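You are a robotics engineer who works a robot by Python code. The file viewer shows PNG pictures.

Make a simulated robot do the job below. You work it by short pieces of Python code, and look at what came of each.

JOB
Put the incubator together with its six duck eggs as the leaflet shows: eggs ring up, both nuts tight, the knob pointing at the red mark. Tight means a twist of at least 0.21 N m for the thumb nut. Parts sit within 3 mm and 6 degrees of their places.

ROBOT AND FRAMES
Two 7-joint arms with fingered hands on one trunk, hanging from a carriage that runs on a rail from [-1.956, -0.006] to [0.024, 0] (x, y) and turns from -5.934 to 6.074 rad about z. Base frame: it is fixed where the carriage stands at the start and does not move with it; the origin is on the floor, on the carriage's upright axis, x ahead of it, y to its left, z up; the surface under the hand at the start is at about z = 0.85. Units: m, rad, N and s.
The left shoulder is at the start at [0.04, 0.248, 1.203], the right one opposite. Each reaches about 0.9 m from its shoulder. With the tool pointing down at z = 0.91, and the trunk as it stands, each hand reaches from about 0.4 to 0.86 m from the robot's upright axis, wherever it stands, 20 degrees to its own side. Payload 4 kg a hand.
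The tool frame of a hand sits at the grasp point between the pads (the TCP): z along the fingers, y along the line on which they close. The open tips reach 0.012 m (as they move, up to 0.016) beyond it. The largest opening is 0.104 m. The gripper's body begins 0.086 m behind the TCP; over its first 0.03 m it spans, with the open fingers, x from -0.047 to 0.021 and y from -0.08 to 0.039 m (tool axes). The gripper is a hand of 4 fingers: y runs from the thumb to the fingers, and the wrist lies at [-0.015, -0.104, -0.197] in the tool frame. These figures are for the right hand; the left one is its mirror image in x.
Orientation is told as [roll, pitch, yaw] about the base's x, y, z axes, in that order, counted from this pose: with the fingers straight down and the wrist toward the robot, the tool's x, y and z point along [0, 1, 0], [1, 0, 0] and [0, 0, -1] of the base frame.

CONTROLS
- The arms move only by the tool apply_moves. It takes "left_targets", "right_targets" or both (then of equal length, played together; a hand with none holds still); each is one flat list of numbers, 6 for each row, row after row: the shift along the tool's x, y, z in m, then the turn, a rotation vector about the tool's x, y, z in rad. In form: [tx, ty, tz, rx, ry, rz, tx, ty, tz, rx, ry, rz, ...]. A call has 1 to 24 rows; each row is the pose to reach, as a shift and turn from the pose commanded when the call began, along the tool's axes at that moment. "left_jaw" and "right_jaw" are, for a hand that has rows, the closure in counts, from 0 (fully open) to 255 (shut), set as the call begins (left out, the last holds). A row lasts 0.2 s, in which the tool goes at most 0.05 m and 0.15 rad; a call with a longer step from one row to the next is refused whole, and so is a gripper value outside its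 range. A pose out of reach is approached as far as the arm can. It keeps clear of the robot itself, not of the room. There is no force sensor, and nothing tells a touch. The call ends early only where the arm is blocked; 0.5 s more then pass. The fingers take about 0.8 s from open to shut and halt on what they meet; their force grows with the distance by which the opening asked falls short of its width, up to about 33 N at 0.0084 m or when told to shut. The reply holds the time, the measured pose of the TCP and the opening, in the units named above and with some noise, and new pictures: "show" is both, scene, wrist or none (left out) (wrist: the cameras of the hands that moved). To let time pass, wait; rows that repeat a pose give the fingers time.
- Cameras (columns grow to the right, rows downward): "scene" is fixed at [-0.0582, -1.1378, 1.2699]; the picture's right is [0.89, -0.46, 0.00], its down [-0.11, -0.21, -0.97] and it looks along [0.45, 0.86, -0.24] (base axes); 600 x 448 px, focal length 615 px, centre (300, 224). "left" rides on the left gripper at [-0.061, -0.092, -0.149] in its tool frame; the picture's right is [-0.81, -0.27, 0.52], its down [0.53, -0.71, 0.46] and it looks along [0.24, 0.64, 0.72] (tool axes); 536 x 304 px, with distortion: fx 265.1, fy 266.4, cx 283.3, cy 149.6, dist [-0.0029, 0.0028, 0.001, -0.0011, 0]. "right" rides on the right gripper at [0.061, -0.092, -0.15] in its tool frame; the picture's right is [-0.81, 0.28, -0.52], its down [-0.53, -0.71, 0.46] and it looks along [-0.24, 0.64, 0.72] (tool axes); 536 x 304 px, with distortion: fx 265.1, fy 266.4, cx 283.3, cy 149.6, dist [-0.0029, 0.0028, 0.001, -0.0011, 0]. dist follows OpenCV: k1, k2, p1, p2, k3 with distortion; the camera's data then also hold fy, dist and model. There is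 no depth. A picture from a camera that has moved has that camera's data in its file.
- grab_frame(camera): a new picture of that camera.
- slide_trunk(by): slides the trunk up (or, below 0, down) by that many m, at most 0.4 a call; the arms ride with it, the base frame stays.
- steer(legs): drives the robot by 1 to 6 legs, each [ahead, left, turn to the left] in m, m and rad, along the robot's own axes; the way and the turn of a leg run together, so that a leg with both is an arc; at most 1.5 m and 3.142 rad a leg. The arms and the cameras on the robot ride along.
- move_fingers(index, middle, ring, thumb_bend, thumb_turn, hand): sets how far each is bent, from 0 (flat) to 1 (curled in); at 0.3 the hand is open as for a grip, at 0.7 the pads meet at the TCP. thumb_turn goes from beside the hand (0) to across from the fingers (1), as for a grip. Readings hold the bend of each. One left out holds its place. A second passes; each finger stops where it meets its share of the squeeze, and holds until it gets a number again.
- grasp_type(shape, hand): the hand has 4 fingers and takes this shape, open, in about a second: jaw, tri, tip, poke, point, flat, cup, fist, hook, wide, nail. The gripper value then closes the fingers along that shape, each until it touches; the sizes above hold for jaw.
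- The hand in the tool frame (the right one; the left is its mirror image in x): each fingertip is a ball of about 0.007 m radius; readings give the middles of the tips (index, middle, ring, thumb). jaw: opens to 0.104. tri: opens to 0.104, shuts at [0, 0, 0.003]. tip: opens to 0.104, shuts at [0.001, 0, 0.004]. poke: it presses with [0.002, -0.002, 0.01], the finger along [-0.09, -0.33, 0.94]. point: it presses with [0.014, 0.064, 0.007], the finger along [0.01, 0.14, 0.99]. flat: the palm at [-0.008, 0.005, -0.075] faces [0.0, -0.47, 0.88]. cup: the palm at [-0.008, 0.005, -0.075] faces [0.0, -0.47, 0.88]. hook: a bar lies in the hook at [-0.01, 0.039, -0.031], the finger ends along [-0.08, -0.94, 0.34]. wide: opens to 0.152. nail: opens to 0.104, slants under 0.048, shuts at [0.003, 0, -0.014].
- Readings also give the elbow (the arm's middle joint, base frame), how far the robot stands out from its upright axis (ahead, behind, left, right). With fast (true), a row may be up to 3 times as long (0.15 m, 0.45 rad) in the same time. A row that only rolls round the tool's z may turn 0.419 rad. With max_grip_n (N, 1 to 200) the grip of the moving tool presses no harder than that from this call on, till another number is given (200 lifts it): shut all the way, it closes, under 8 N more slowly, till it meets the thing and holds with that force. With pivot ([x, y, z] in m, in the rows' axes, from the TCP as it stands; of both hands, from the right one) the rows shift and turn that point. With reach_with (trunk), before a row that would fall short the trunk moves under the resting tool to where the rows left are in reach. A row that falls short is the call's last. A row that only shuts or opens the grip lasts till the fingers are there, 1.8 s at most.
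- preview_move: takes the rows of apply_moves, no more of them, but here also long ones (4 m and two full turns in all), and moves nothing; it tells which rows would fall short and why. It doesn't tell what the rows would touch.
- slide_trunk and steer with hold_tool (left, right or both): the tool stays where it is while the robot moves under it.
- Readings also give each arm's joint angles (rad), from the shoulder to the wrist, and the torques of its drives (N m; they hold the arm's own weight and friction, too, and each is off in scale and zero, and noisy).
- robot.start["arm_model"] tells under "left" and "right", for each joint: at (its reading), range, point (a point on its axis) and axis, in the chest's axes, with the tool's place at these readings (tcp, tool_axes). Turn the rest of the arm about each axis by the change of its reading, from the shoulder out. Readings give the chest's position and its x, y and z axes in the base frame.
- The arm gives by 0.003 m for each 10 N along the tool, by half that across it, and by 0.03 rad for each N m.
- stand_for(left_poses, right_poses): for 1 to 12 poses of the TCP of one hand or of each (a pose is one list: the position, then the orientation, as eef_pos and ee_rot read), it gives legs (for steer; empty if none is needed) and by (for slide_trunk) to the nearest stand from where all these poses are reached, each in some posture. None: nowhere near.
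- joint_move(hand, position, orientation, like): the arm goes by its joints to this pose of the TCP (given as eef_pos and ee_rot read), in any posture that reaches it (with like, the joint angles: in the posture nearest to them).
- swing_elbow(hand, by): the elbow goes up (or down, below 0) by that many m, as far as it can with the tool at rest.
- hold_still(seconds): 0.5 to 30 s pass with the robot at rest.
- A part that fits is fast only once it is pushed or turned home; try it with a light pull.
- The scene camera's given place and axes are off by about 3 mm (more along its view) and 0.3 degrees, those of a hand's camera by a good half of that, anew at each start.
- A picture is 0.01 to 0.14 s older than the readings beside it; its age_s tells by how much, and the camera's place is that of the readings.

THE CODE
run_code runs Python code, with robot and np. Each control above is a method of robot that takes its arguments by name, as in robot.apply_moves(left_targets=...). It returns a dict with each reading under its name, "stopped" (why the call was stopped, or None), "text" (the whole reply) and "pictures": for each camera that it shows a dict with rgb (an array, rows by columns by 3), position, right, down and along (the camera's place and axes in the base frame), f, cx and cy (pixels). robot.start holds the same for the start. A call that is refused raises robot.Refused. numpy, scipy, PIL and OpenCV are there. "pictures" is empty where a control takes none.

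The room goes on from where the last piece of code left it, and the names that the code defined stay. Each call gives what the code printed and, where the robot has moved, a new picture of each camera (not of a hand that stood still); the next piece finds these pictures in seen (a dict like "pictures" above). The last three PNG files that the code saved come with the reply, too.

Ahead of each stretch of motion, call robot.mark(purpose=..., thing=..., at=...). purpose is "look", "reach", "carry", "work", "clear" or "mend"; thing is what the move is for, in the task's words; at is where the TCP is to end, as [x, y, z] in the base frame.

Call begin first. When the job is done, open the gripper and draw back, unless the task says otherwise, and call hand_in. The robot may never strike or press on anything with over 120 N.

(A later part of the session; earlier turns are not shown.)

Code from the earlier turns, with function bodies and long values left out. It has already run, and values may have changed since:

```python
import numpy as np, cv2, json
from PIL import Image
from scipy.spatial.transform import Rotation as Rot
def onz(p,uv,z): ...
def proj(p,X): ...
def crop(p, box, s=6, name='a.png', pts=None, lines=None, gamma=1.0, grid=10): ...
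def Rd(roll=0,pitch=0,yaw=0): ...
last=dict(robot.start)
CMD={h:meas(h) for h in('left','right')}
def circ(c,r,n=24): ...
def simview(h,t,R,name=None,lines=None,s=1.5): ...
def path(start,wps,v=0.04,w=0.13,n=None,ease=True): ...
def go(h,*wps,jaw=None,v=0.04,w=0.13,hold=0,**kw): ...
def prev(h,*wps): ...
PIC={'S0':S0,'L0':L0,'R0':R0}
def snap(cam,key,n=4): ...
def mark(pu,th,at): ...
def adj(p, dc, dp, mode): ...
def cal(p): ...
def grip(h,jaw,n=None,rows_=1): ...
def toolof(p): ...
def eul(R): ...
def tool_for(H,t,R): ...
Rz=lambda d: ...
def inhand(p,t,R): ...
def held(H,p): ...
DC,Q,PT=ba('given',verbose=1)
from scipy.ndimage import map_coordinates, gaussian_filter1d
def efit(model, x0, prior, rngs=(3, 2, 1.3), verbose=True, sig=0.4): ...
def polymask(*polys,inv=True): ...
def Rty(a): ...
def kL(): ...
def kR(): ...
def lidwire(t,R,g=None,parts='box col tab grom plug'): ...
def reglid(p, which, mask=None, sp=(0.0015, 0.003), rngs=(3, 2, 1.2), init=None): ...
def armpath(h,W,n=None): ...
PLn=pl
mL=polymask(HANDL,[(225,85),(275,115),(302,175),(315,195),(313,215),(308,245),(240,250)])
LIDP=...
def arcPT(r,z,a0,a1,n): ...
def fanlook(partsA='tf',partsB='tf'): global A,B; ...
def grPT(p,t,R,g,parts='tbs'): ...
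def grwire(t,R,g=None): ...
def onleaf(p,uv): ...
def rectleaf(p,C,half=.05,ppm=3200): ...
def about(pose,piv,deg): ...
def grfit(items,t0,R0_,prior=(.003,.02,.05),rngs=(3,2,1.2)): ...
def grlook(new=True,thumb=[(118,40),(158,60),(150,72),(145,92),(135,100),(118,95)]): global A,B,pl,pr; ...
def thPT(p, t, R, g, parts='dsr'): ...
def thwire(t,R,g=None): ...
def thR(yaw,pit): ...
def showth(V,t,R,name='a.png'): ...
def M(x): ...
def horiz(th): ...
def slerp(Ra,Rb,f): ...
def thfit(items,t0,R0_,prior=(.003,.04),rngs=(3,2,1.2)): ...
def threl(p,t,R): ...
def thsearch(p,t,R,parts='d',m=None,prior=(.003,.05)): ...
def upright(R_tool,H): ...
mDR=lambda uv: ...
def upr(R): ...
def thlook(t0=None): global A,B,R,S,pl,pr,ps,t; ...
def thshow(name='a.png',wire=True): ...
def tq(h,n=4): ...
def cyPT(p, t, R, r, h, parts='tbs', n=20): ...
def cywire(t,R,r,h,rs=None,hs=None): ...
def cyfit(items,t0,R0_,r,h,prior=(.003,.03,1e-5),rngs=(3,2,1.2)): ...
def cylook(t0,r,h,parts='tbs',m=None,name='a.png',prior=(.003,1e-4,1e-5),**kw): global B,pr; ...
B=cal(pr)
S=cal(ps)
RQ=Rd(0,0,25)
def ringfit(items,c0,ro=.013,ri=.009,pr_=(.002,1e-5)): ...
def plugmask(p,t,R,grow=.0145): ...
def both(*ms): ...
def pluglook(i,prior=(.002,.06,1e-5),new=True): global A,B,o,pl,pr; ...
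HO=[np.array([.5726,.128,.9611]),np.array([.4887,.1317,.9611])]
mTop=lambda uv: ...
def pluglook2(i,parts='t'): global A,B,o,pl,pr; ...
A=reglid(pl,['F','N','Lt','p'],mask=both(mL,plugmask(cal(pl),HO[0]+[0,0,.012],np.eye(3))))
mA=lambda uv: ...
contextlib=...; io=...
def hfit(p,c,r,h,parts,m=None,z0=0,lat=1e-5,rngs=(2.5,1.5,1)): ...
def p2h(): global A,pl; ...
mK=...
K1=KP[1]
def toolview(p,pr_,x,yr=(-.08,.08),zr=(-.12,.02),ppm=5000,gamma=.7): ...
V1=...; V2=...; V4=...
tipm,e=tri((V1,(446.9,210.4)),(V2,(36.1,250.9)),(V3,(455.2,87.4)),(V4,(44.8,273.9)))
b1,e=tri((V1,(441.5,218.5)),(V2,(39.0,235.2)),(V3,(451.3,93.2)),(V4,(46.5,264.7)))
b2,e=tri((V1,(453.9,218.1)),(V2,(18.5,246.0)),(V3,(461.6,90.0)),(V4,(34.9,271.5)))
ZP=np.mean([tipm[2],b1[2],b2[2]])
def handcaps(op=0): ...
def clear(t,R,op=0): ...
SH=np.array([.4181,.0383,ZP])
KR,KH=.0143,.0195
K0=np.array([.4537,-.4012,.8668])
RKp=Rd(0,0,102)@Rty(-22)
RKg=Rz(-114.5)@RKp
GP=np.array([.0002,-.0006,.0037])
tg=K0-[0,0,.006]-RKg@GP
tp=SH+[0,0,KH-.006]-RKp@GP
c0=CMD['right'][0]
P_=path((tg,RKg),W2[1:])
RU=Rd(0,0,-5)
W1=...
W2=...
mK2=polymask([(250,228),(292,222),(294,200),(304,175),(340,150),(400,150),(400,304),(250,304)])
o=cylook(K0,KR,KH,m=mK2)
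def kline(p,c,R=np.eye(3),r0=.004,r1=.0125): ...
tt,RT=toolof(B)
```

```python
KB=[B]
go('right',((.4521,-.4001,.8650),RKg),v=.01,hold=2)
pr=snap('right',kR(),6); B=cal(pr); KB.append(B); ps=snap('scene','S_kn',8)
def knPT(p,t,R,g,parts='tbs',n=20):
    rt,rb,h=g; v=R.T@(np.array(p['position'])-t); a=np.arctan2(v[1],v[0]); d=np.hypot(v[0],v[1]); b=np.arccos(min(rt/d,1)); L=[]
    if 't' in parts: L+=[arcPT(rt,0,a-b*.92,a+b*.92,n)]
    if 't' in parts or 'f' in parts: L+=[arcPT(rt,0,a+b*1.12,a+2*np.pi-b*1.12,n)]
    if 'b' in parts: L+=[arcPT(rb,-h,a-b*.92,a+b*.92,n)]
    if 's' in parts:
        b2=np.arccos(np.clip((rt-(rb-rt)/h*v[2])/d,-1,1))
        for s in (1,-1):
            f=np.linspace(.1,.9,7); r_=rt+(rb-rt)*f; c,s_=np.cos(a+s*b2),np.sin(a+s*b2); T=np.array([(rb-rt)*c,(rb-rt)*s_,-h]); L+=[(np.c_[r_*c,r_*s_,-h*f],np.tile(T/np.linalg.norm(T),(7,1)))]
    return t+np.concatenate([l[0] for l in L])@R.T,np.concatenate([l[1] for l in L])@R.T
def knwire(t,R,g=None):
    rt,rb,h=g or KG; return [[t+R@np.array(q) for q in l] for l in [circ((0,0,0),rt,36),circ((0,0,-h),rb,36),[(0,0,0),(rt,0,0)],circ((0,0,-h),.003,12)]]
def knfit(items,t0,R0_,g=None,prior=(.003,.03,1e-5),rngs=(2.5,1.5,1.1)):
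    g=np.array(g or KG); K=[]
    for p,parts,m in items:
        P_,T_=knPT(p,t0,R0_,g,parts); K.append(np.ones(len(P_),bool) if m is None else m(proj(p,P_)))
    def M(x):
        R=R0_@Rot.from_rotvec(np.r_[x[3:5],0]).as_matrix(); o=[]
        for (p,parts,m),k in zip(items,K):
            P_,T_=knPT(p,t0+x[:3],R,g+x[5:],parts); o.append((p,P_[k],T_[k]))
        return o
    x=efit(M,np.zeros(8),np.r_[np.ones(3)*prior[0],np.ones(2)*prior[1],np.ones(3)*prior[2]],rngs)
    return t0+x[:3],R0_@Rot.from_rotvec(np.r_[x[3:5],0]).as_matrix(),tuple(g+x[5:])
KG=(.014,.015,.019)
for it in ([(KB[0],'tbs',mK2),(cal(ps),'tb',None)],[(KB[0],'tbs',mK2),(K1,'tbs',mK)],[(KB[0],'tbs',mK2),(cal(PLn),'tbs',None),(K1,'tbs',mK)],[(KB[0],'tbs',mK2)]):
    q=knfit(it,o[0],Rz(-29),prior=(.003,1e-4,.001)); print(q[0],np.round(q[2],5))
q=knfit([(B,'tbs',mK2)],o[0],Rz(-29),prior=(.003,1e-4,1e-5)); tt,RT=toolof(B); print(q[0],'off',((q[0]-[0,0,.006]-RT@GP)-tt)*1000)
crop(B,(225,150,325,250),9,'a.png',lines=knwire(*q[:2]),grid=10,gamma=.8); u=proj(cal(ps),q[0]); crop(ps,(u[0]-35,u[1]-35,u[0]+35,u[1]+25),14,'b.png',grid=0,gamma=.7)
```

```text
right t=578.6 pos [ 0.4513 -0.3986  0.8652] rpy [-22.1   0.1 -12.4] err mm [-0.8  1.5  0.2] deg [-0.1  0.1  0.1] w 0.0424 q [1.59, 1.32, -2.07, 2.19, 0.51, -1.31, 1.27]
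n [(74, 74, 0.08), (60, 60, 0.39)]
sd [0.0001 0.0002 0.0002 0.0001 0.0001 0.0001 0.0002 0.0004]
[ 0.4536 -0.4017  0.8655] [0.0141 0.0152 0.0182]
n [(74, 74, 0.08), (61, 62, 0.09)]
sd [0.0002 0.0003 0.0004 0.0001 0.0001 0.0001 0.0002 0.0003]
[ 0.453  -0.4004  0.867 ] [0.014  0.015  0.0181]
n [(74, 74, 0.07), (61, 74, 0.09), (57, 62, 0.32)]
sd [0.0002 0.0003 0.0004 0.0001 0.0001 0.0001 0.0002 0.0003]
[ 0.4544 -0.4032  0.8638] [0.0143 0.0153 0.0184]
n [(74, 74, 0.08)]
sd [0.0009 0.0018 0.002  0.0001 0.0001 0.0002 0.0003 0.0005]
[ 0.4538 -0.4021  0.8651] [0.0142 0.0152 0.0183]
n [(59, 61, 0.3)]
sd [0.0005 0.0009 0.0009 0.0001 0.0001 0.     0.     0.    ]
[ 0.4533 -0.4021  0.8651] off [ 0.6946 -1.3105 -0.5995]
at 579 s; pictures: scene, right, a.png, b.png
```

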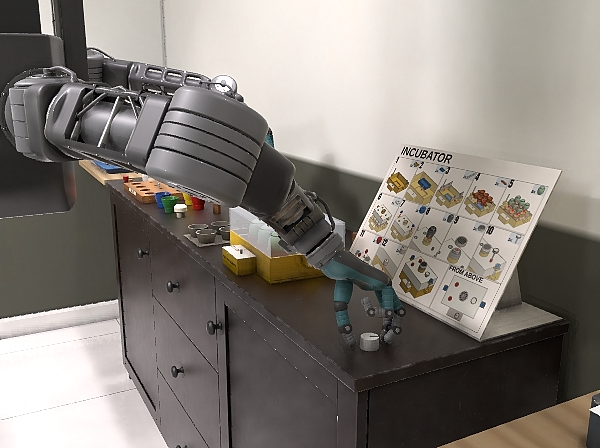

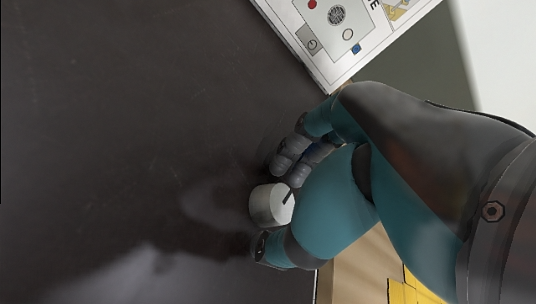

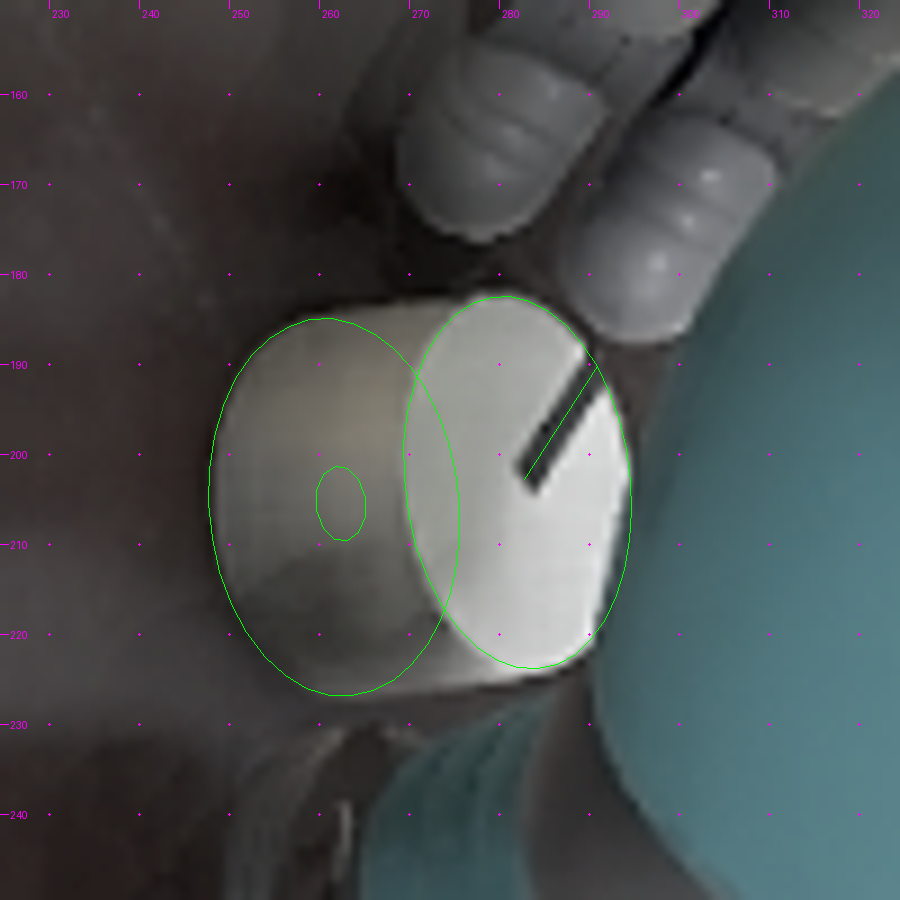

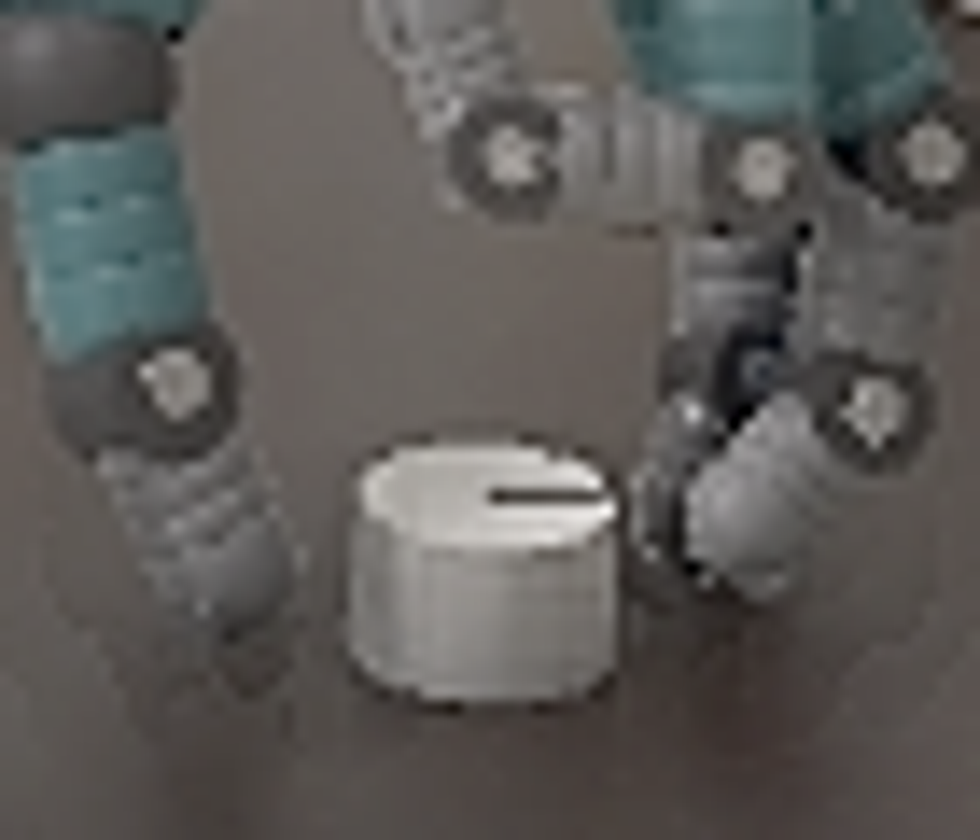

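```python
KG=(.014,.015,.018); KH=.018
q=knfit([(B,'tbs',mK2)],o[0],Rz(-29),prior=(.003,1e-4,1e-5)); tt,RT=toolof(B); print(q[0],'off',((q[0]-[0,0,.006]-RT@GP)-tt)*1000)
tp_=tt+np.array(last['right_fingertips'])@RT.T; print('tips rel. top',((tp_-q[0])*1000).round(1))
def barang(p,c,R,name=None):
    # direction of the dark bar in the plane of the top, by its second moments
    g=np.arange(-.0135,.0135,.0002); X,Y=np.meshgrid(g,g,indexing='ij'); uv=proj(p,c+np.c_[X.ravel(),Y.ravel(),np.zeros(X.size)]@R.T)
    v=map_coordinates(p['rgb'].mean(2),[uv[:,1],uv[:,0]],order=3,mode='nearest').reshape(X.shape)
    rows_=[]
    for i,x in enumerate(g):
        if .0015<x<.011:
            k=np.abs(g)<.0045; w=np.maximum(np.percentile(v[i][k],80)*.8-v[i][k],0)
            if w.sum()>0: rows_.append((x,(w*g[k]).sum()/w.sum()))
    r_=np.array(rows_); s=np.polyfit(r_[:,0],r_[:,1],1); a=R@np.array([1,s[0],0]); return round(float(np.degrees(np.arctan2(a[1],a[0]))),1),round(s[1]*1000,1)
print(barang(B,q[0],q[1]))
for p,m in ((KB[0],mK2),(K1,mK),(cal(PLn),None)):
    with contextlib.redirect_stdout(io.StringIO()): z=knfit([(p,'tbs',m)],q[0],Rz(-29),prior=(.003,1e-4,1e-5))
    print(z[0],barang(p,z[0],z[1]))
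HK0=inhand(B,q[0],Rz(-29))
```

```text
n [(59, 61, 0.08)]
sd [0.0004 0.0007 0.0007 0.0001 0.0001 0.     0.     0.    ]
[ 0.4526 -0.4007  0.8662] off [-0.0342  0.0851  0.5337]
tips rel. top [[ 31.    0.4  -9.3]
 [ 27.2 -14.6  -2.9]
 [ -5.9   0.5  57.8]
 [-28.    6.2  -5.3]]
(-29.1, np.float64(0.2))
[ 0.453  -0.4003  0.8671] (-28.2, np.float64(-0.1))
[ 0.4528 -0.4001  0.8672] (-29.2, np.float64(0.0))
[ 0.4514 -0.3998  0.867 ] (-28.2, np.float64(-0.1))
at 579 s; pictures: none, as the robot has not moved
```

```python
grip('right',255,15)
mark('carry','knob',tp)
go('right',(CMD['right'][0]+[0,0,.035],None),v=.02,hold=1)
pr=snap('right',kR(),6); B=cal(pr); ps=snap('scene','S_kn',8)
mK3=polymask([(240,222),(262,214),(291,213),(293,200),(304,175),(300,150),(400,150),(400,304),(240,304)],[(266,170),(268,185),(284,187),(294,200),(300,170)])
t,R=held(HK0,B); q=knfit([(B,'tbs',mK3)],t,R,prior=(.002,.06,1e-5)); HK=inhand(B,q[0],q[1]); print(q[0]-t,q[1][:,2],barang(B,q[0],q[1]))
u=proj(cal(ps),q[0]); im=Image.new('RGB',(1600,1600))
for j,l in enumerate([None,knwire(*q[:2])]):
    im.paste(crop(B,(235,165,315,245),10,None,lines=l,grid=10*j,gamma=.7),(0,800*j)); im.paste(crop(cal(ps),(u[0]-20,u[1]-18,u[0]+20,u[1]+22),20,None,grid=0,gamma=.7,lines=l),(800,800*j))
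im.save('a.png')
```

```text
right t=579.9 pos [ 0.4516 -0.3985  0.8656] rpy [-22.1   0.1 -12.5] err mm [-0.5  1.6  0.6] deg [-0.1  0.1  0. ] w 0.0203 q [1.59, 1.32, -2.07, 2.19, 0.51, -1.31, 1.27]
tips [[0.0083, 0.018, 0.0042], [-0.0091, 0.0169, 0.0048], [-0.0246, -0.0066, -0.0556], [0.0004, -0.021, 0.0029]] [0.61, 0.62, 0.95, 0.61, 1.0]
right t=581.0 pos [ 0.4534 -0.3991  0.8998] rpy [-22.1   0.2 -12.5] err mm [ 1.3  1.  -0.2] deg [-0.1  0.2  0. ] w 0.0195 q [1.63, 1.37, -2.01, 2.23, 0.58, -1.35, 1.19]
n [(25, 26, 0.08)]
sd [0.0007 0.0012 0.0014 0.0217 0.0243 0.     0.     0.    ]
[-0.0004  0.0001 -0.0001] [-0.0033 -0.0064  1.    ] (-26.5, np.float64(0.3))
at 581 s; pictures: scene, right, a.png
```

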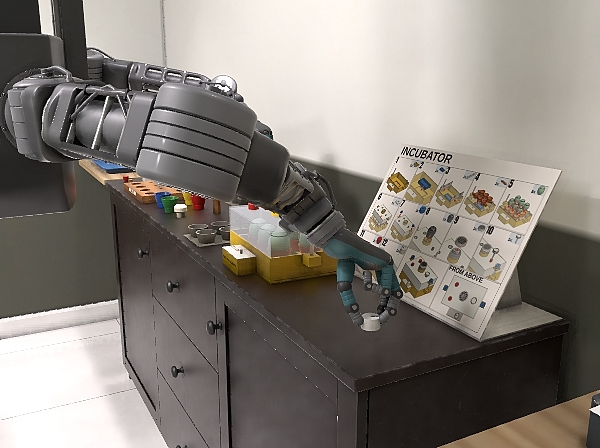

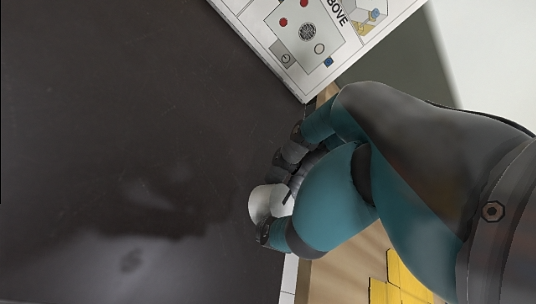

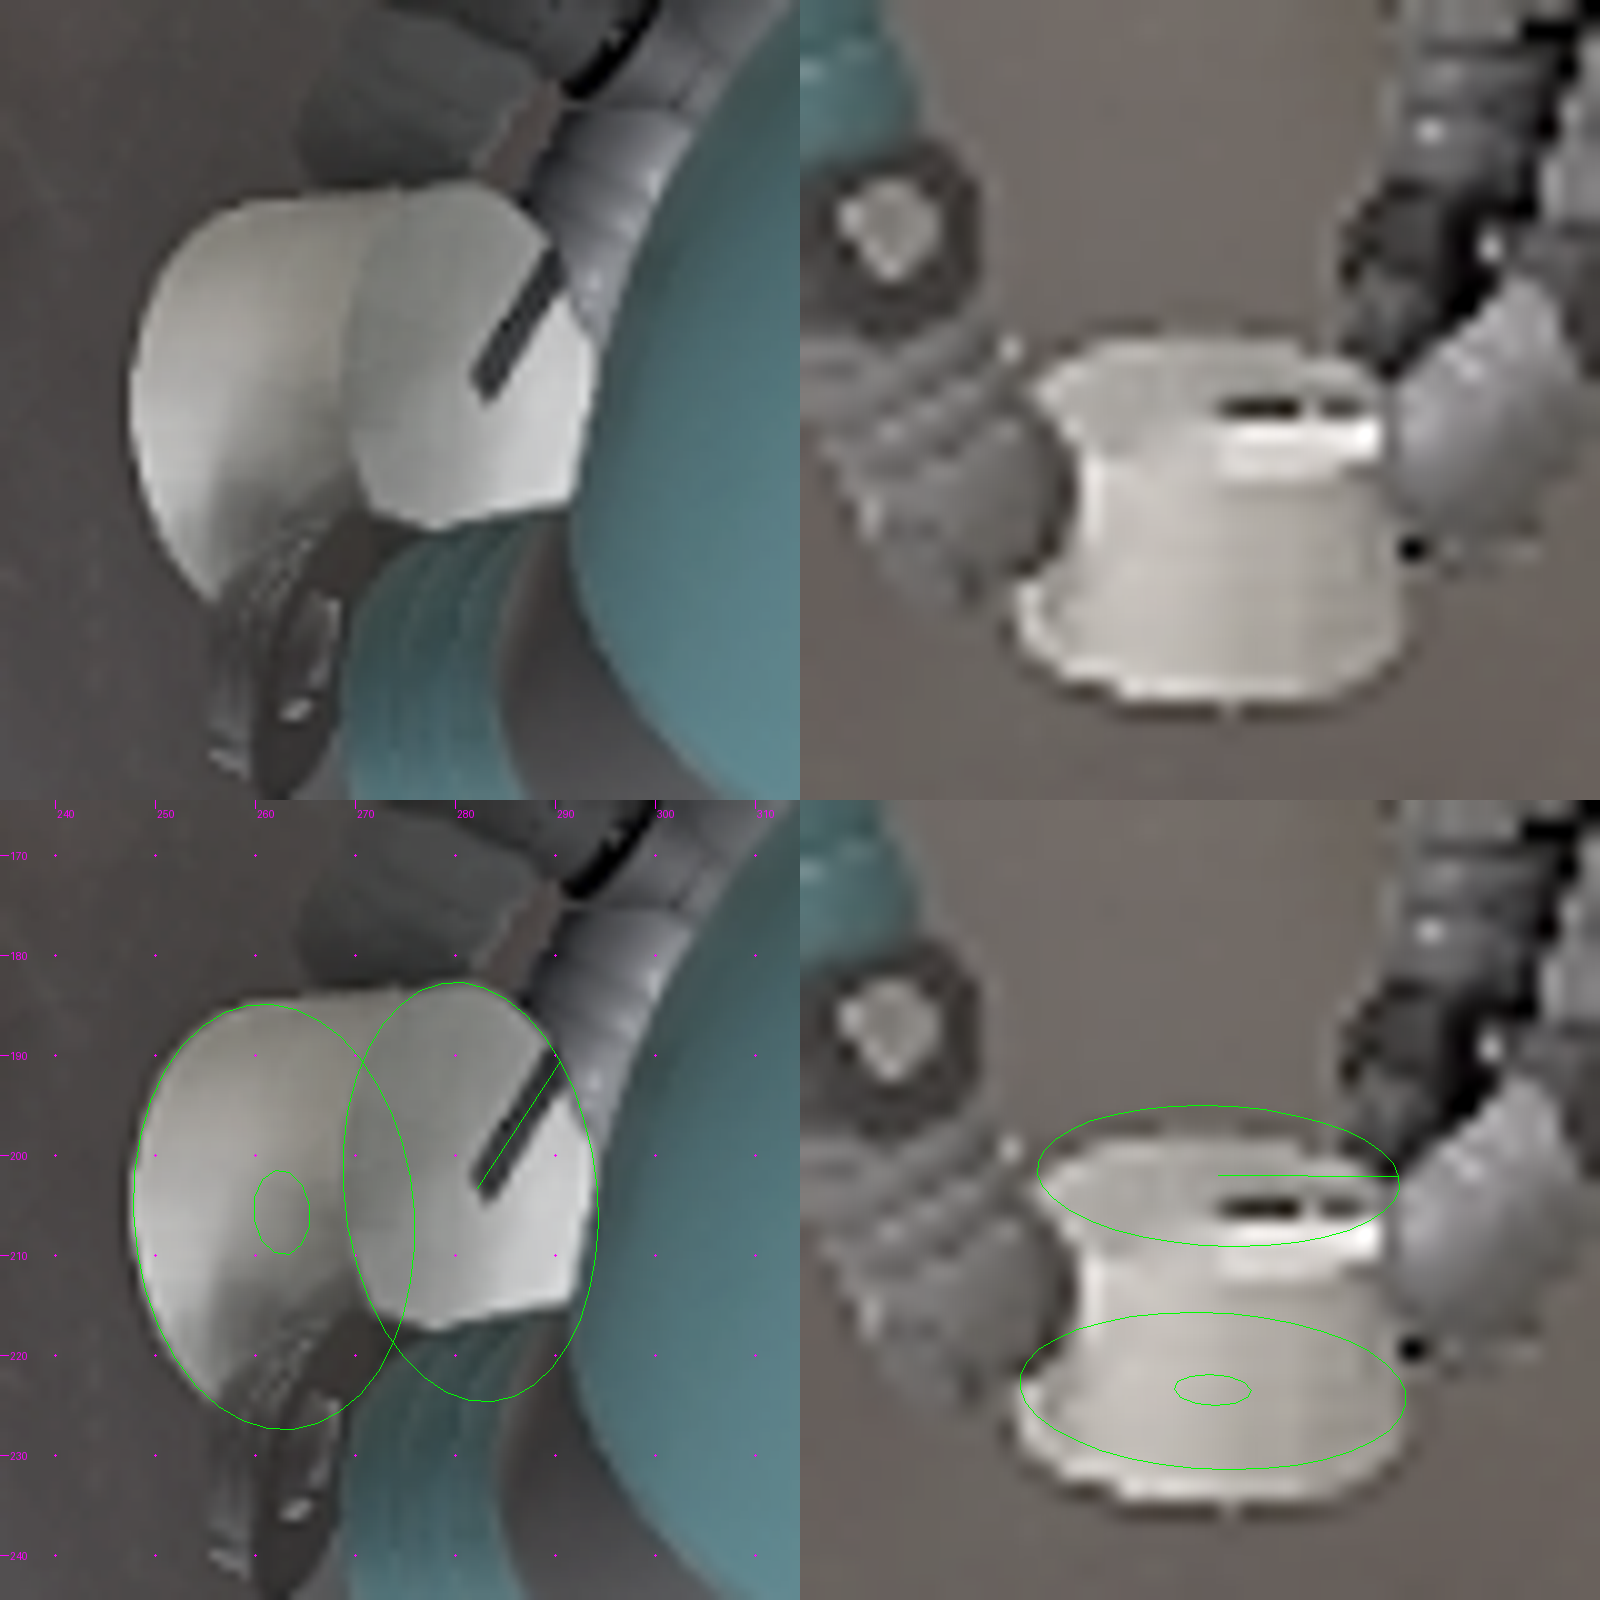

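```python
HK=inhand(B,q[0],Rz(-27.5))
tk,RK_=tool_for(HK,SH+[0,0,KH],Rz(86)); RKp=Rz(113.5)@RKg; print(tk,eul(RK_),eul(RKp))
tp=tk-[.0012,.0003,-.001]
W2=[((.475,-.30,.945),Rz(22)@RKg),((.48,-.17,1.0),Rz(58)@RKg),((.445,-.05,1.005),Rz(92)@RKg),(tp+[-.004,-.008,.08],RKp),(tp+[-.001,0,.055],RKp),(tp+[0,0,.031],RKp)]
r=prev('right',*W2); assert 'every row is in reach' in r['text']
go('right',*W2[:-1],quiet=True); go('right',W2[-1],v=.012,hold=2)
pl=snap('left',kL(),6); pr=snap('right',kR(),6); ps=snap('scene','S_kn',8)
t,R=held(HK,cal(pr)); print(t-SH,R[:,2])
SW=cywire(SH+[0,0,.01],np.eye(3),.003,.01)+[[tipm,b1,b2,tipm]]
crop(cal(pr),(130,100,370,304),6,'a.png',lines=lidwire(*LIDP)+knwire(t,R)+SW,grid=0)
crop(cal(pl),(400,10,520,130),8,'b.png',lines=lidwire(*LIDP)+knwire(t,R)+SW,grid=0)
crop(cal(ps),(210,205,280,275),12,'c.png',lines=knwire(t,R)+SW,grid=0)
```

```text
[0.4168 0.0392 0.9038] [-179.9   22.  -168.9] [-180.   22. -169.]
every row is in reach
right fingertips at the last pose, as now bent (base frame): [[0.406, 0.054, 0.929], [0.422, 0.057, 0.936], [0.415, 0.034, 1.006], [0.42, 0.02, 0.933]]
right t=586.1 pos [0.4157 0.0399 0.9363] rpy [-22.2  -0.1 100.8] err mm [0.1 1.  0.5] deg [ 0.2 -0.2 -0.2] w 0.0189 q [1.7, 0.6, -1.94, 2.11, 1.23, -0.55, -0.2]
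[-0.0001  0.0028  0.0492] [-0.0023 -0.0042  1.    ]
at 586 s; pictures: scene, right, a.png, b.png, c.png
```

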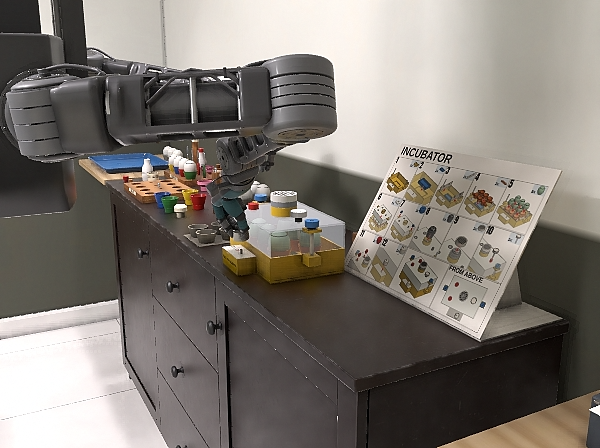

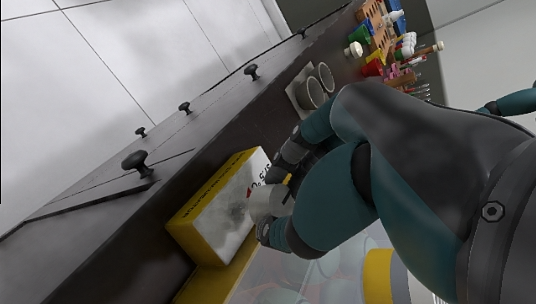

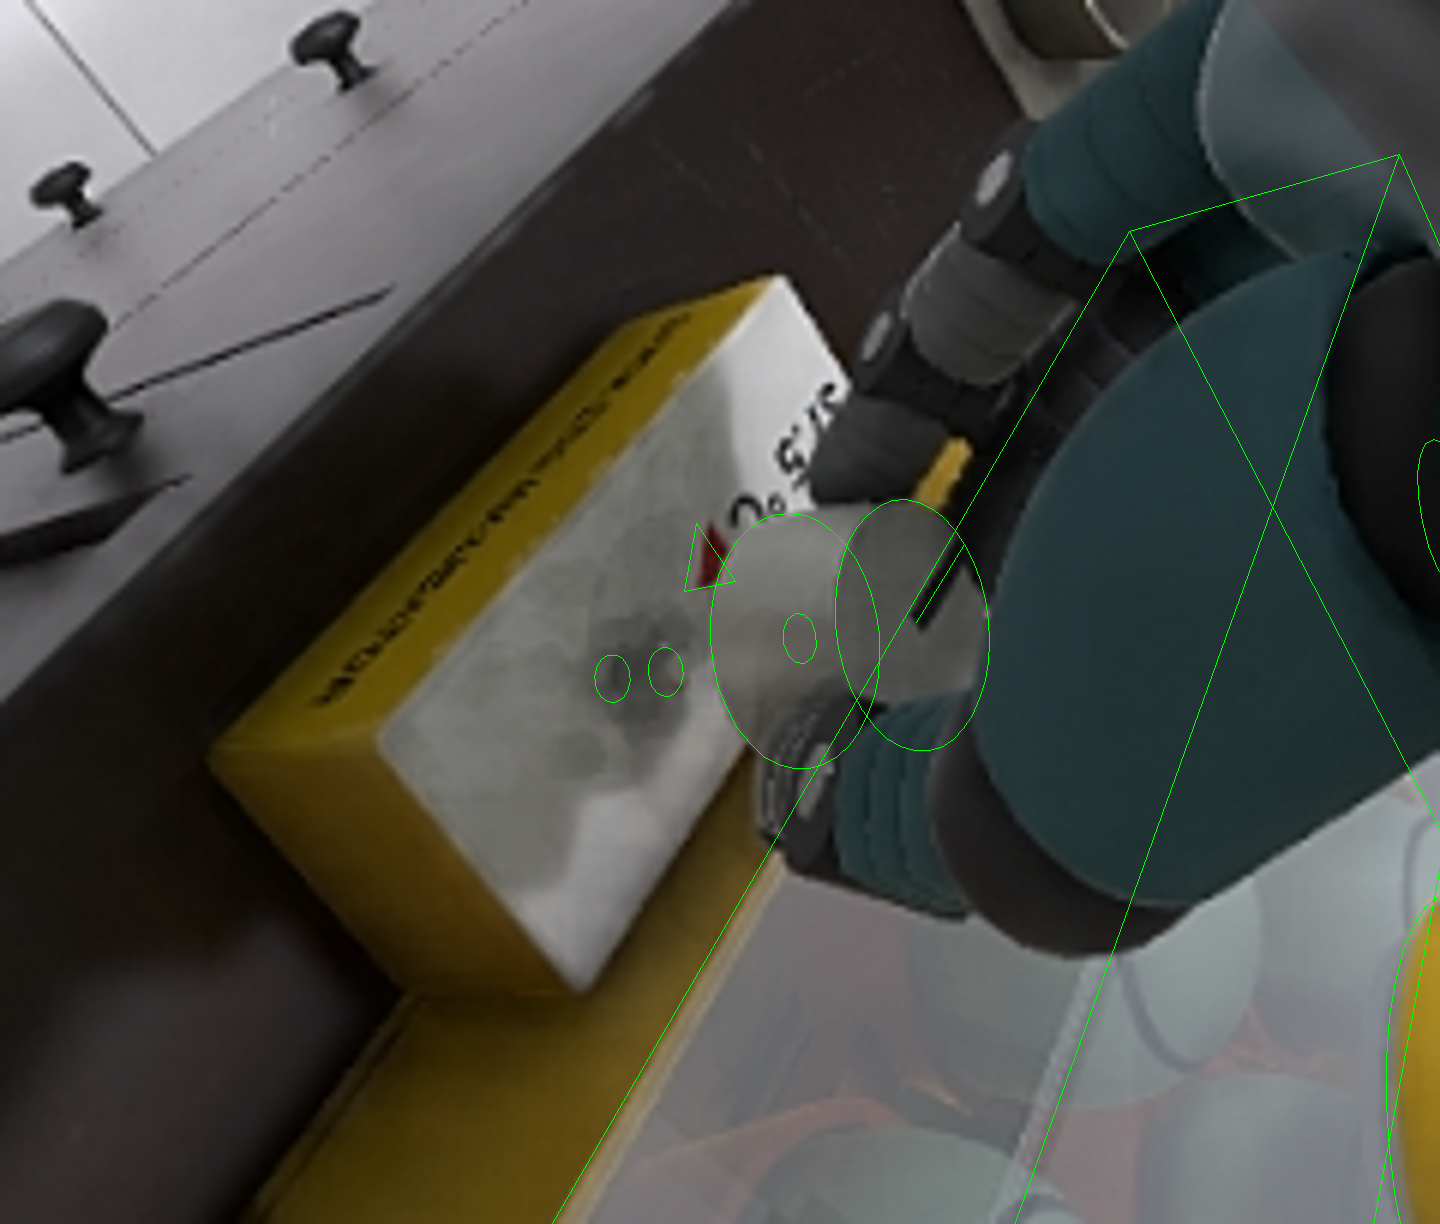

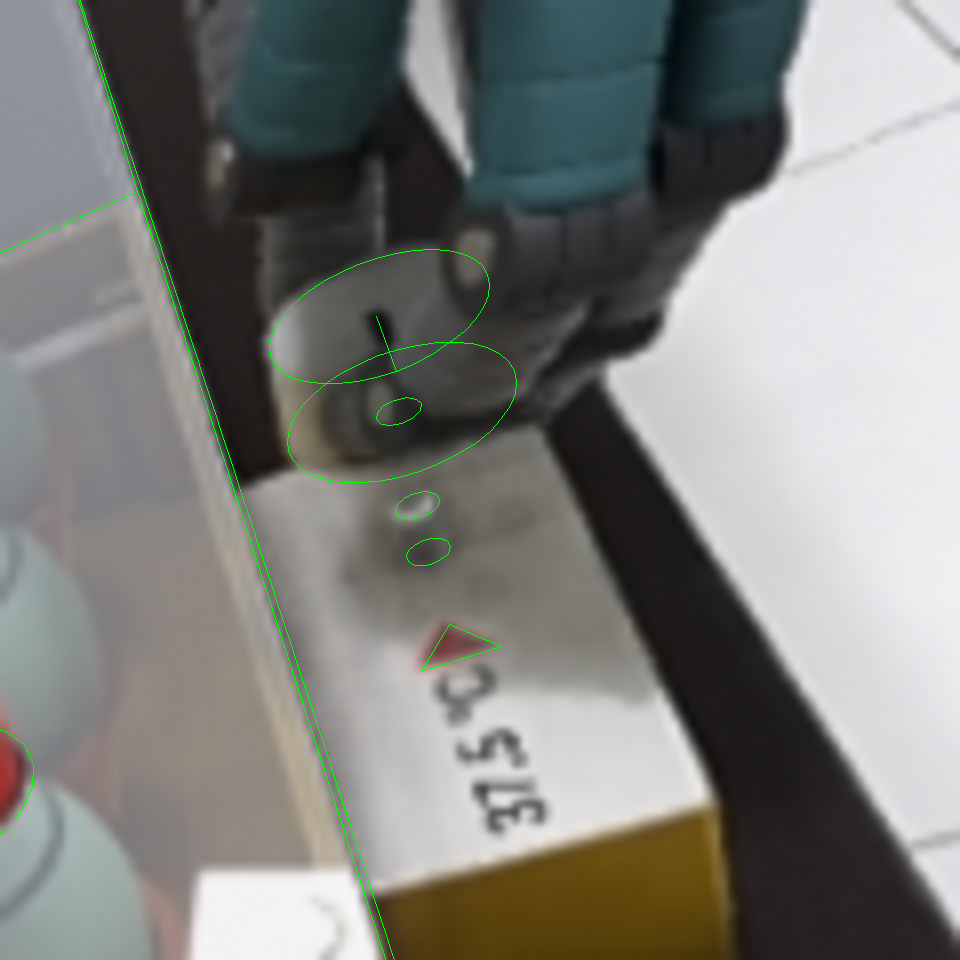

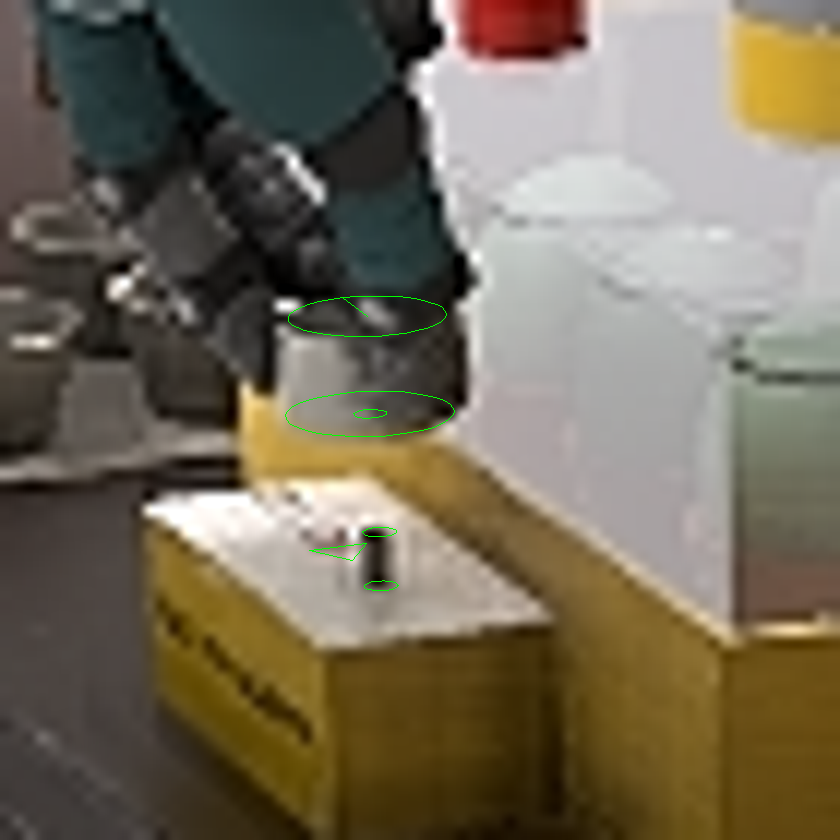

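```python
def panPT(g,parts='fe'):
    x0,y0,y1,z,yaw=g; Rp_=Rz(yaw); L=[]
    def seg(a,b,n):
        a,b=np.array(a),np.array(b); f=np.linspace(.08,.92,n)[:,None]; return a+(b-a)*f,np.tile((b-a)/np.linalg.norm(b-a),(n,1))
    xw=.0228
    if 'f' in parts: L+=[seg((x0,y0,0),(x0,y1,0),30)]
    if 'e' in parts or 'r' in parts: L+=[seg((x0,y0,0),(xw-.003,y0,0),16)]
    if 'e' in parts or 'l' in parts: L+=[seg((x0,y1,0),(xw-.003,y1,0),16)]
    if 'v' in parts: L+=[seg((x0,y0,0),(x0,y0,-.03),12)]
    if 'w' in parts: L+=[seg((x0,y1,0),(x0,y1,-.03),12)]
    P_=np.concatenate([l[0] for l in L]); T_=np.concatenate([l[1] for l in L]); return np.array([SH[0],SH[1],z])+P_@Rp_.T,T_@Rp_.T
def markPT():
    V=[tipm,b1,b2,tipm]; f=np.linspace(.2,.8,4)[:,None]
    return np.concatenate([a+(b-a)*f for a,b in zip(V,V[1:])]),np.concatenate([np.tile((b-a)/np.linalg.norm(b-a),(4,1)) for a,b in zip(V,V[1:])])
with contextlib.redirect_stdout(io.StringIO()): V5=reglid(PIC['L161'],['F','N','Lt','p'],mask=both(mL,plugmask(cal(PIC['L161']),HO[0]+[0,0,.012],np.eye(3))))
g0=np.array([-.0212,-.0305,.066,ZP,-2.4])
print(LIDP[1].T@(onz(V1,(464.5,167),ZP)-SH),LIDP[1].T@(onz(V1,(421,172.5),ZP)-SH),LIDP[1].T@(onz(cal(pl),(489.3,110.3),ZP)-SH))
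g0[2]=(LIDP[1].T@(onz(cal(pl),(489.3,110.3),ZP)-SH))[1]
PG=efit(lambda g:[(p,*panPT(g)) for p in (V1,V2,V4,V5)],g0,[.002,.002,.002,.0005,.5],(3,2,1.2)); print(PG)
def regpan(p,parts,mask=None,sp=(.0015,.003),mk=True):
    P_,T_=panPT(PG,parts)
    if mk: a,b=markPT(); P_,T_=np.r_[P_,a],np.r_[T_,b]
    base=cal(p)
    if mask is not None: k=mask(proj(base,P_)); P_,T_=P_[k],T_[k]
    z=np.zeros_like(DC[p['cam']])
    x=efit(lambda x:[(adj(base,z,x,'given'),P_,T_)],np.zeros(6),[sp[0]]*3+[sp[1]]*3,(3.5,2,1.2)); print('reg',(x*1000).round(1)); return adj(base,z,x,'given')
def knmask(p,t,R,grow=.0165):
    q=np.concatenate([proj(p,np.array(l)) for l in cywire(t,R,grow,.0195)]); return polymask([tuple(v[0]) for v in cv2.convexHull(q.astype(np.float32))])
mRk=polymask([(252,218),(292,210),(294,200),(304,175),(262,186),(262,165),(272,152),(300,115),(345,80),(536,120),(536,304),(440,304),(378,220),(320,262),(285,262),(254,240)])
def panwire():
    x0,y0,y1,z,yaw=PG; c=np.array([SH[0],SH[1],z]); return [[c+Rz(yaw)@np.array(v) for v in l] for l in [[(.0228,y0,0),(x0,y0,0),(x0,y1,0),(.0228,y1,0)],[(x0,y0,0),(x0,y0,-.035)],[(x0,y1,0),(x0,y1,-.035)]]]+SW
def knlook(new=True,prior=(.002,.03,1e-5)):
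    global pl,pr,ps,A,B,S,o
    if new: pl=snap('left',kL(),8); pr=snap('right',kR(),8); ps=snap('scene','S_kn',12)
    t,R=held(HK,cal(pr))
    B=regpan(pr,'fev',both(mRk,knmask(cal(pr),t,R))); t,R=held(HK,B); print('held',((t-R[:,2]*KH-SH)*1000).round(1),R[:,2].round(3))
    mLk=both(knmask(cal(pl),t,R),lambda uv:uv[:,1]>proj(cal(pl),t-[0,0,.012])[1]+4)
    A=regpan(pl,'few',mLk); S=regpan(ps,'frvw',knmask(cal(ps),t,R),mk=False)
    ua=proj(A,t); us=proj(S,t)
    mAk=lambda uv:(uv[:,0]<ua[0]-7)&(uv[:,1]>ua[1]-2); mSk=lambda uv:(uv[:,0]<us[0]+2)&(uv[:,1]>us[1]+2)
    o=knfit([(B,'tbs',mK3),(A,'tbs',mAk),(S,'bs',mSk)],t,R,prior=prior)
    print('bottom-shaft foot',((o[0]-o[1][:,2]*KH-SH)*1000).round(1),'axis',o[1][:,2].round(3),'line',barang(B,o[0],o[1]))
    L=knwire(*o[:2])+panwire(); c=(o[0]+SH)/2; u,v,w_=proj(A,c),proj(B,c),proj(S,c); im=Image.new('RGB',(1980,1320))
    for j,l in enumerate([None,L]):
        im.paste(crop(A,(u[0]-30,u[1]-30,u[0]+30,u[1]+30),11,None,lines=l,grid=0,gamma=.7),(0,660*j)); im.paste(crop(B,(v[0]-47,v[1]-47,v[0]+47,v[1]+47),7,None,lines=l,grid=0,gamma=.6),(660,660*j)); im.paste(crop(S,(w_[0]-22,w_[1]-22,w_[0]+22,w_[1]+22),15,None,lines=l,grid=0,gamma=.8),(1320,660*j))
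    im.save('a.png')
knlook(False)
```

```text
[-0.021 -0.031  0.   ] [ 0.0218 -0.0308  0.    ] [-0.0197  0.069   0.    ]
n [(59, 62, 0.13), (11, 62, 0.63), (34, 62, 0.8), (62, 62, 0.2)]
sd [0.0002 0.0002 0.0002 0.0002 0.2313]
[-0.0206 -0.0318  0.0681  0.888  -2.4181]
n [(70, 70, 0.14)]
sd [0.0007 0.0006 0.0008 0.0026 0.0026 0.0025]
reg [-1.1  0.5 -1.3  0.5 -1.4 -1. ]
held [-0.8  1.2 30.8] [-0.002 -0.003  1.   ]
n [(71, 72, 0.11)]
sd [0.0011 0.0009 0.0012 0.0023 0.0023 0.0026]
reg [ 0.6 -0.1 -0.1 -1.4  0.4 -0.8]
n [(70, 70, 0.12)]
sd [0.0014 0.0014 0.0015 0.0011 0.0011 0.0029]
reg [ 0.1  0.  -0.  -0.2  0.5  0. ]
n [(24, 26, 0.15), (20, 22, 0.11), (18, 18, 0.15)]
sd [0.0002 0.0004 0.0003 0.0151 0.0198 0.     0.     0.    ]
bottom-shaft foot [-0.5  1.5 30.5] axis [-0.003 -0.01   1.   ] line (87.3, np.float64(-0.1))
at 586 s; pictures: a.png
```

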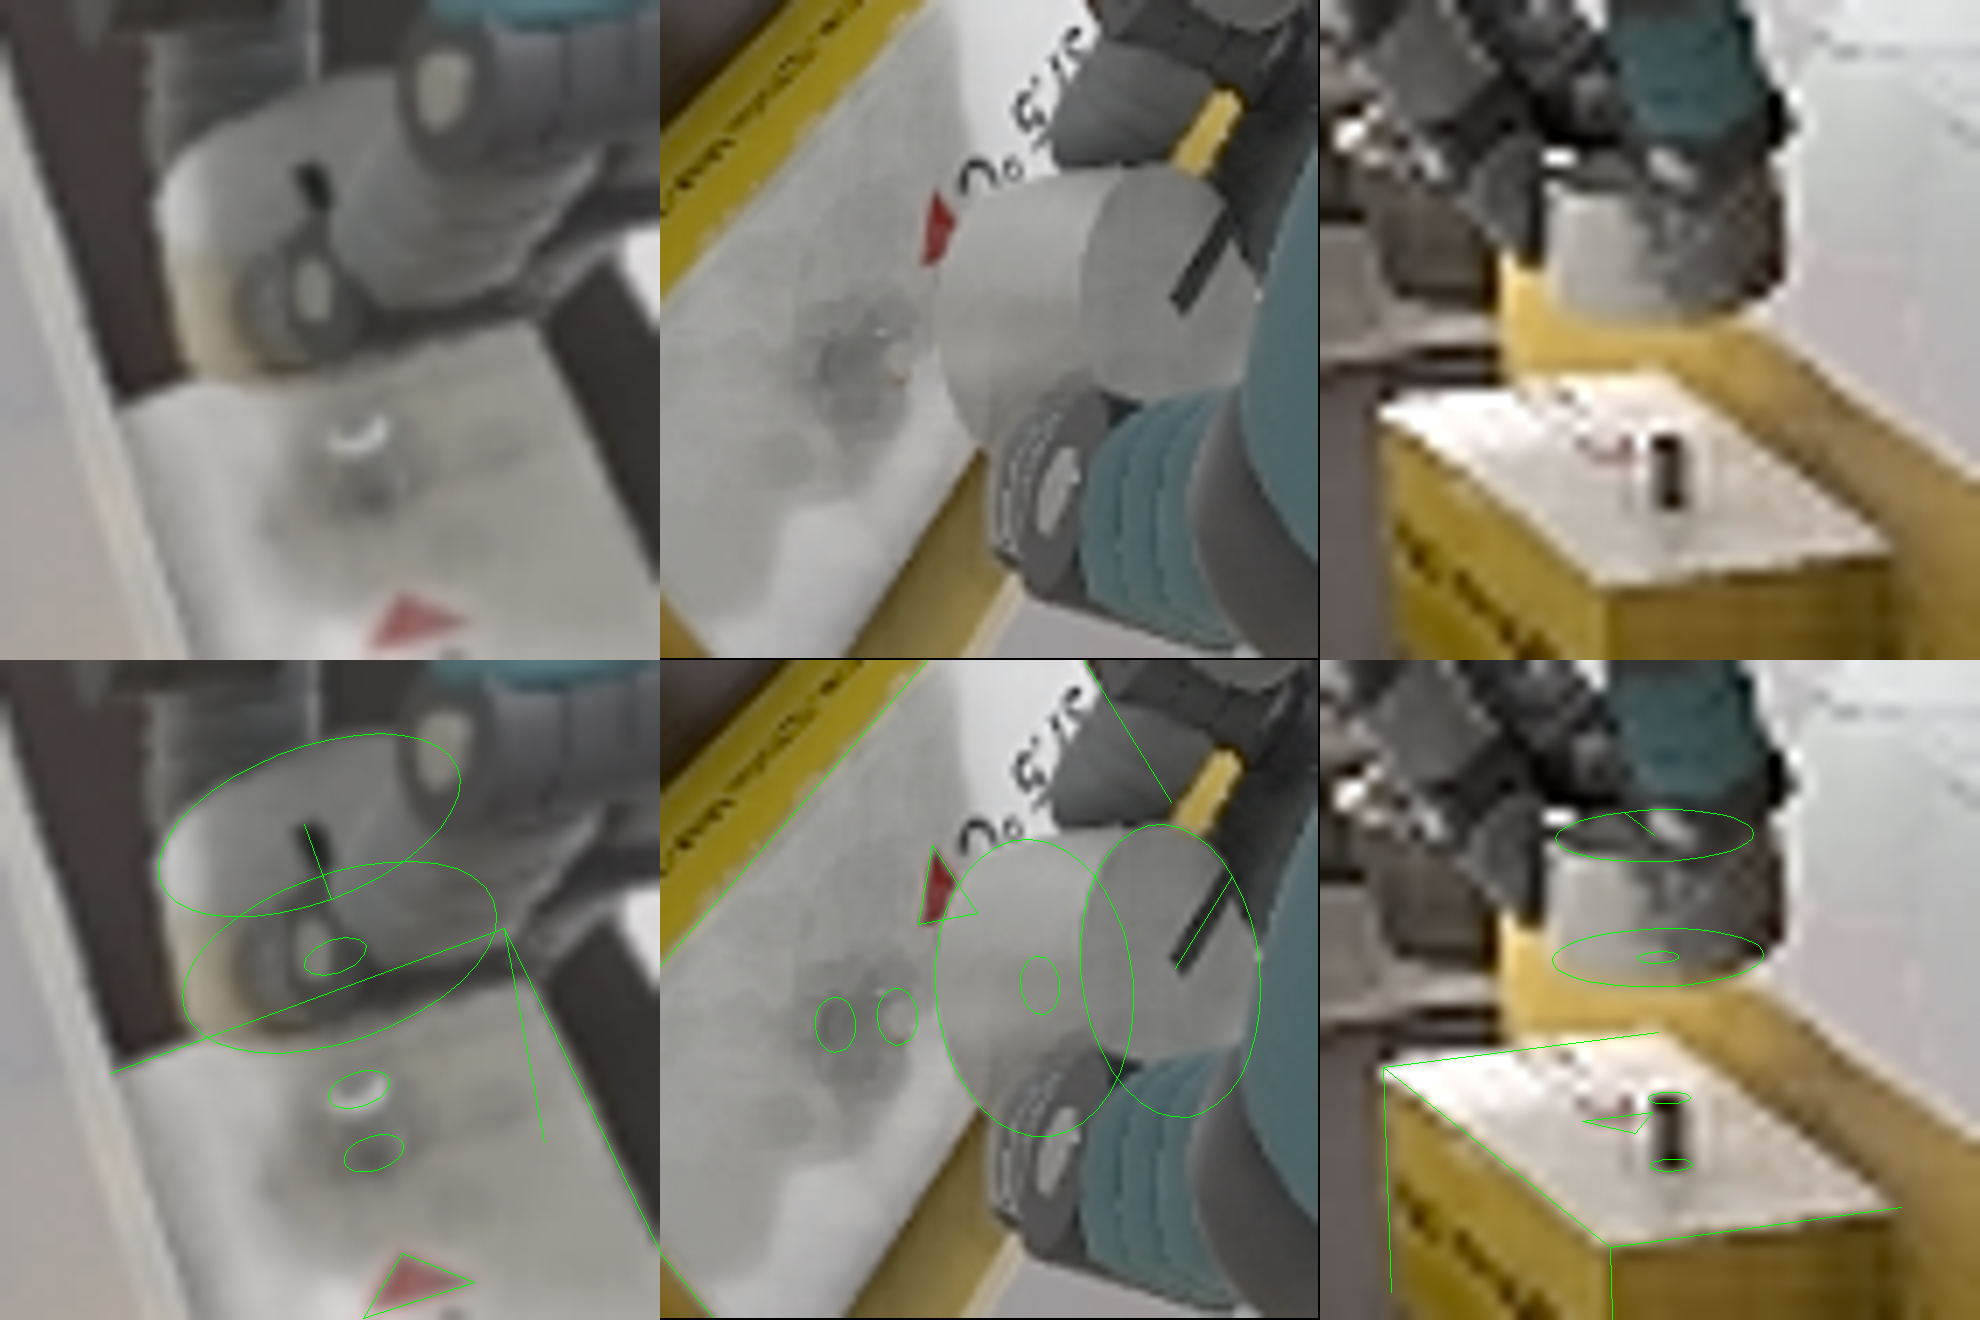

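```python
HK=inhand(B,o[0],o[1])
RKp=Rz(-.7)@RKp
go('right',(CMD['right'][0]+[.0004,-.001,-.0175],RKp),v=.005,hold=2)
knlook()
```

```text
right t=587.8 pos [0.4163 0.0387 0.918 ] rpy [-22.2  -0.1 100.4] err mm [ 0.3  0.8 -0.3] deg [ 0.2 -0.2  0.1] w 0.0189 q [1.66, 0.59, -1.95, 2.1, 1.17, -0.54, -0.17]
n [(56, 61, 0.09)]
sd [0.0006 0.0006 0.0009 0.0027 0.0026 0.0025]
reg [-0.  -0.9  0.1  1.3 -0.5 -0.4]
held [ 0.1  0.1 12.8] [-0.001 -0.011  1.   ]
n [(62, 62, 0.1)]
sd [0.0011 0.0009 0.0012 0.0024 0.0024 0.0027]
reg [ 0.5 -0.1 -0.1 -0.9  0.5 -0.5]
n [(70, 70, 0.13)]
sd [0.0014 0.0014 0.0015 0.0011 0.0011 0.0029]
reg [ 0.2 -0.  -0.  -0.1  0.5  0.1]
n [(25, 26, 0.1), (21, 21, 0.15), (18, 18, 0.29)]
sd [0.0002 0.0004 0.0003 0.0154 0.0195 0.     0.     0.    ]
bottom-shaft foot [-0.2 -0.  12.9] axis [ 0.008 -0.011  1.   ] line (87.2, np.float64(-0.2))
at 588 s; pictures: scene, right, a.png
```

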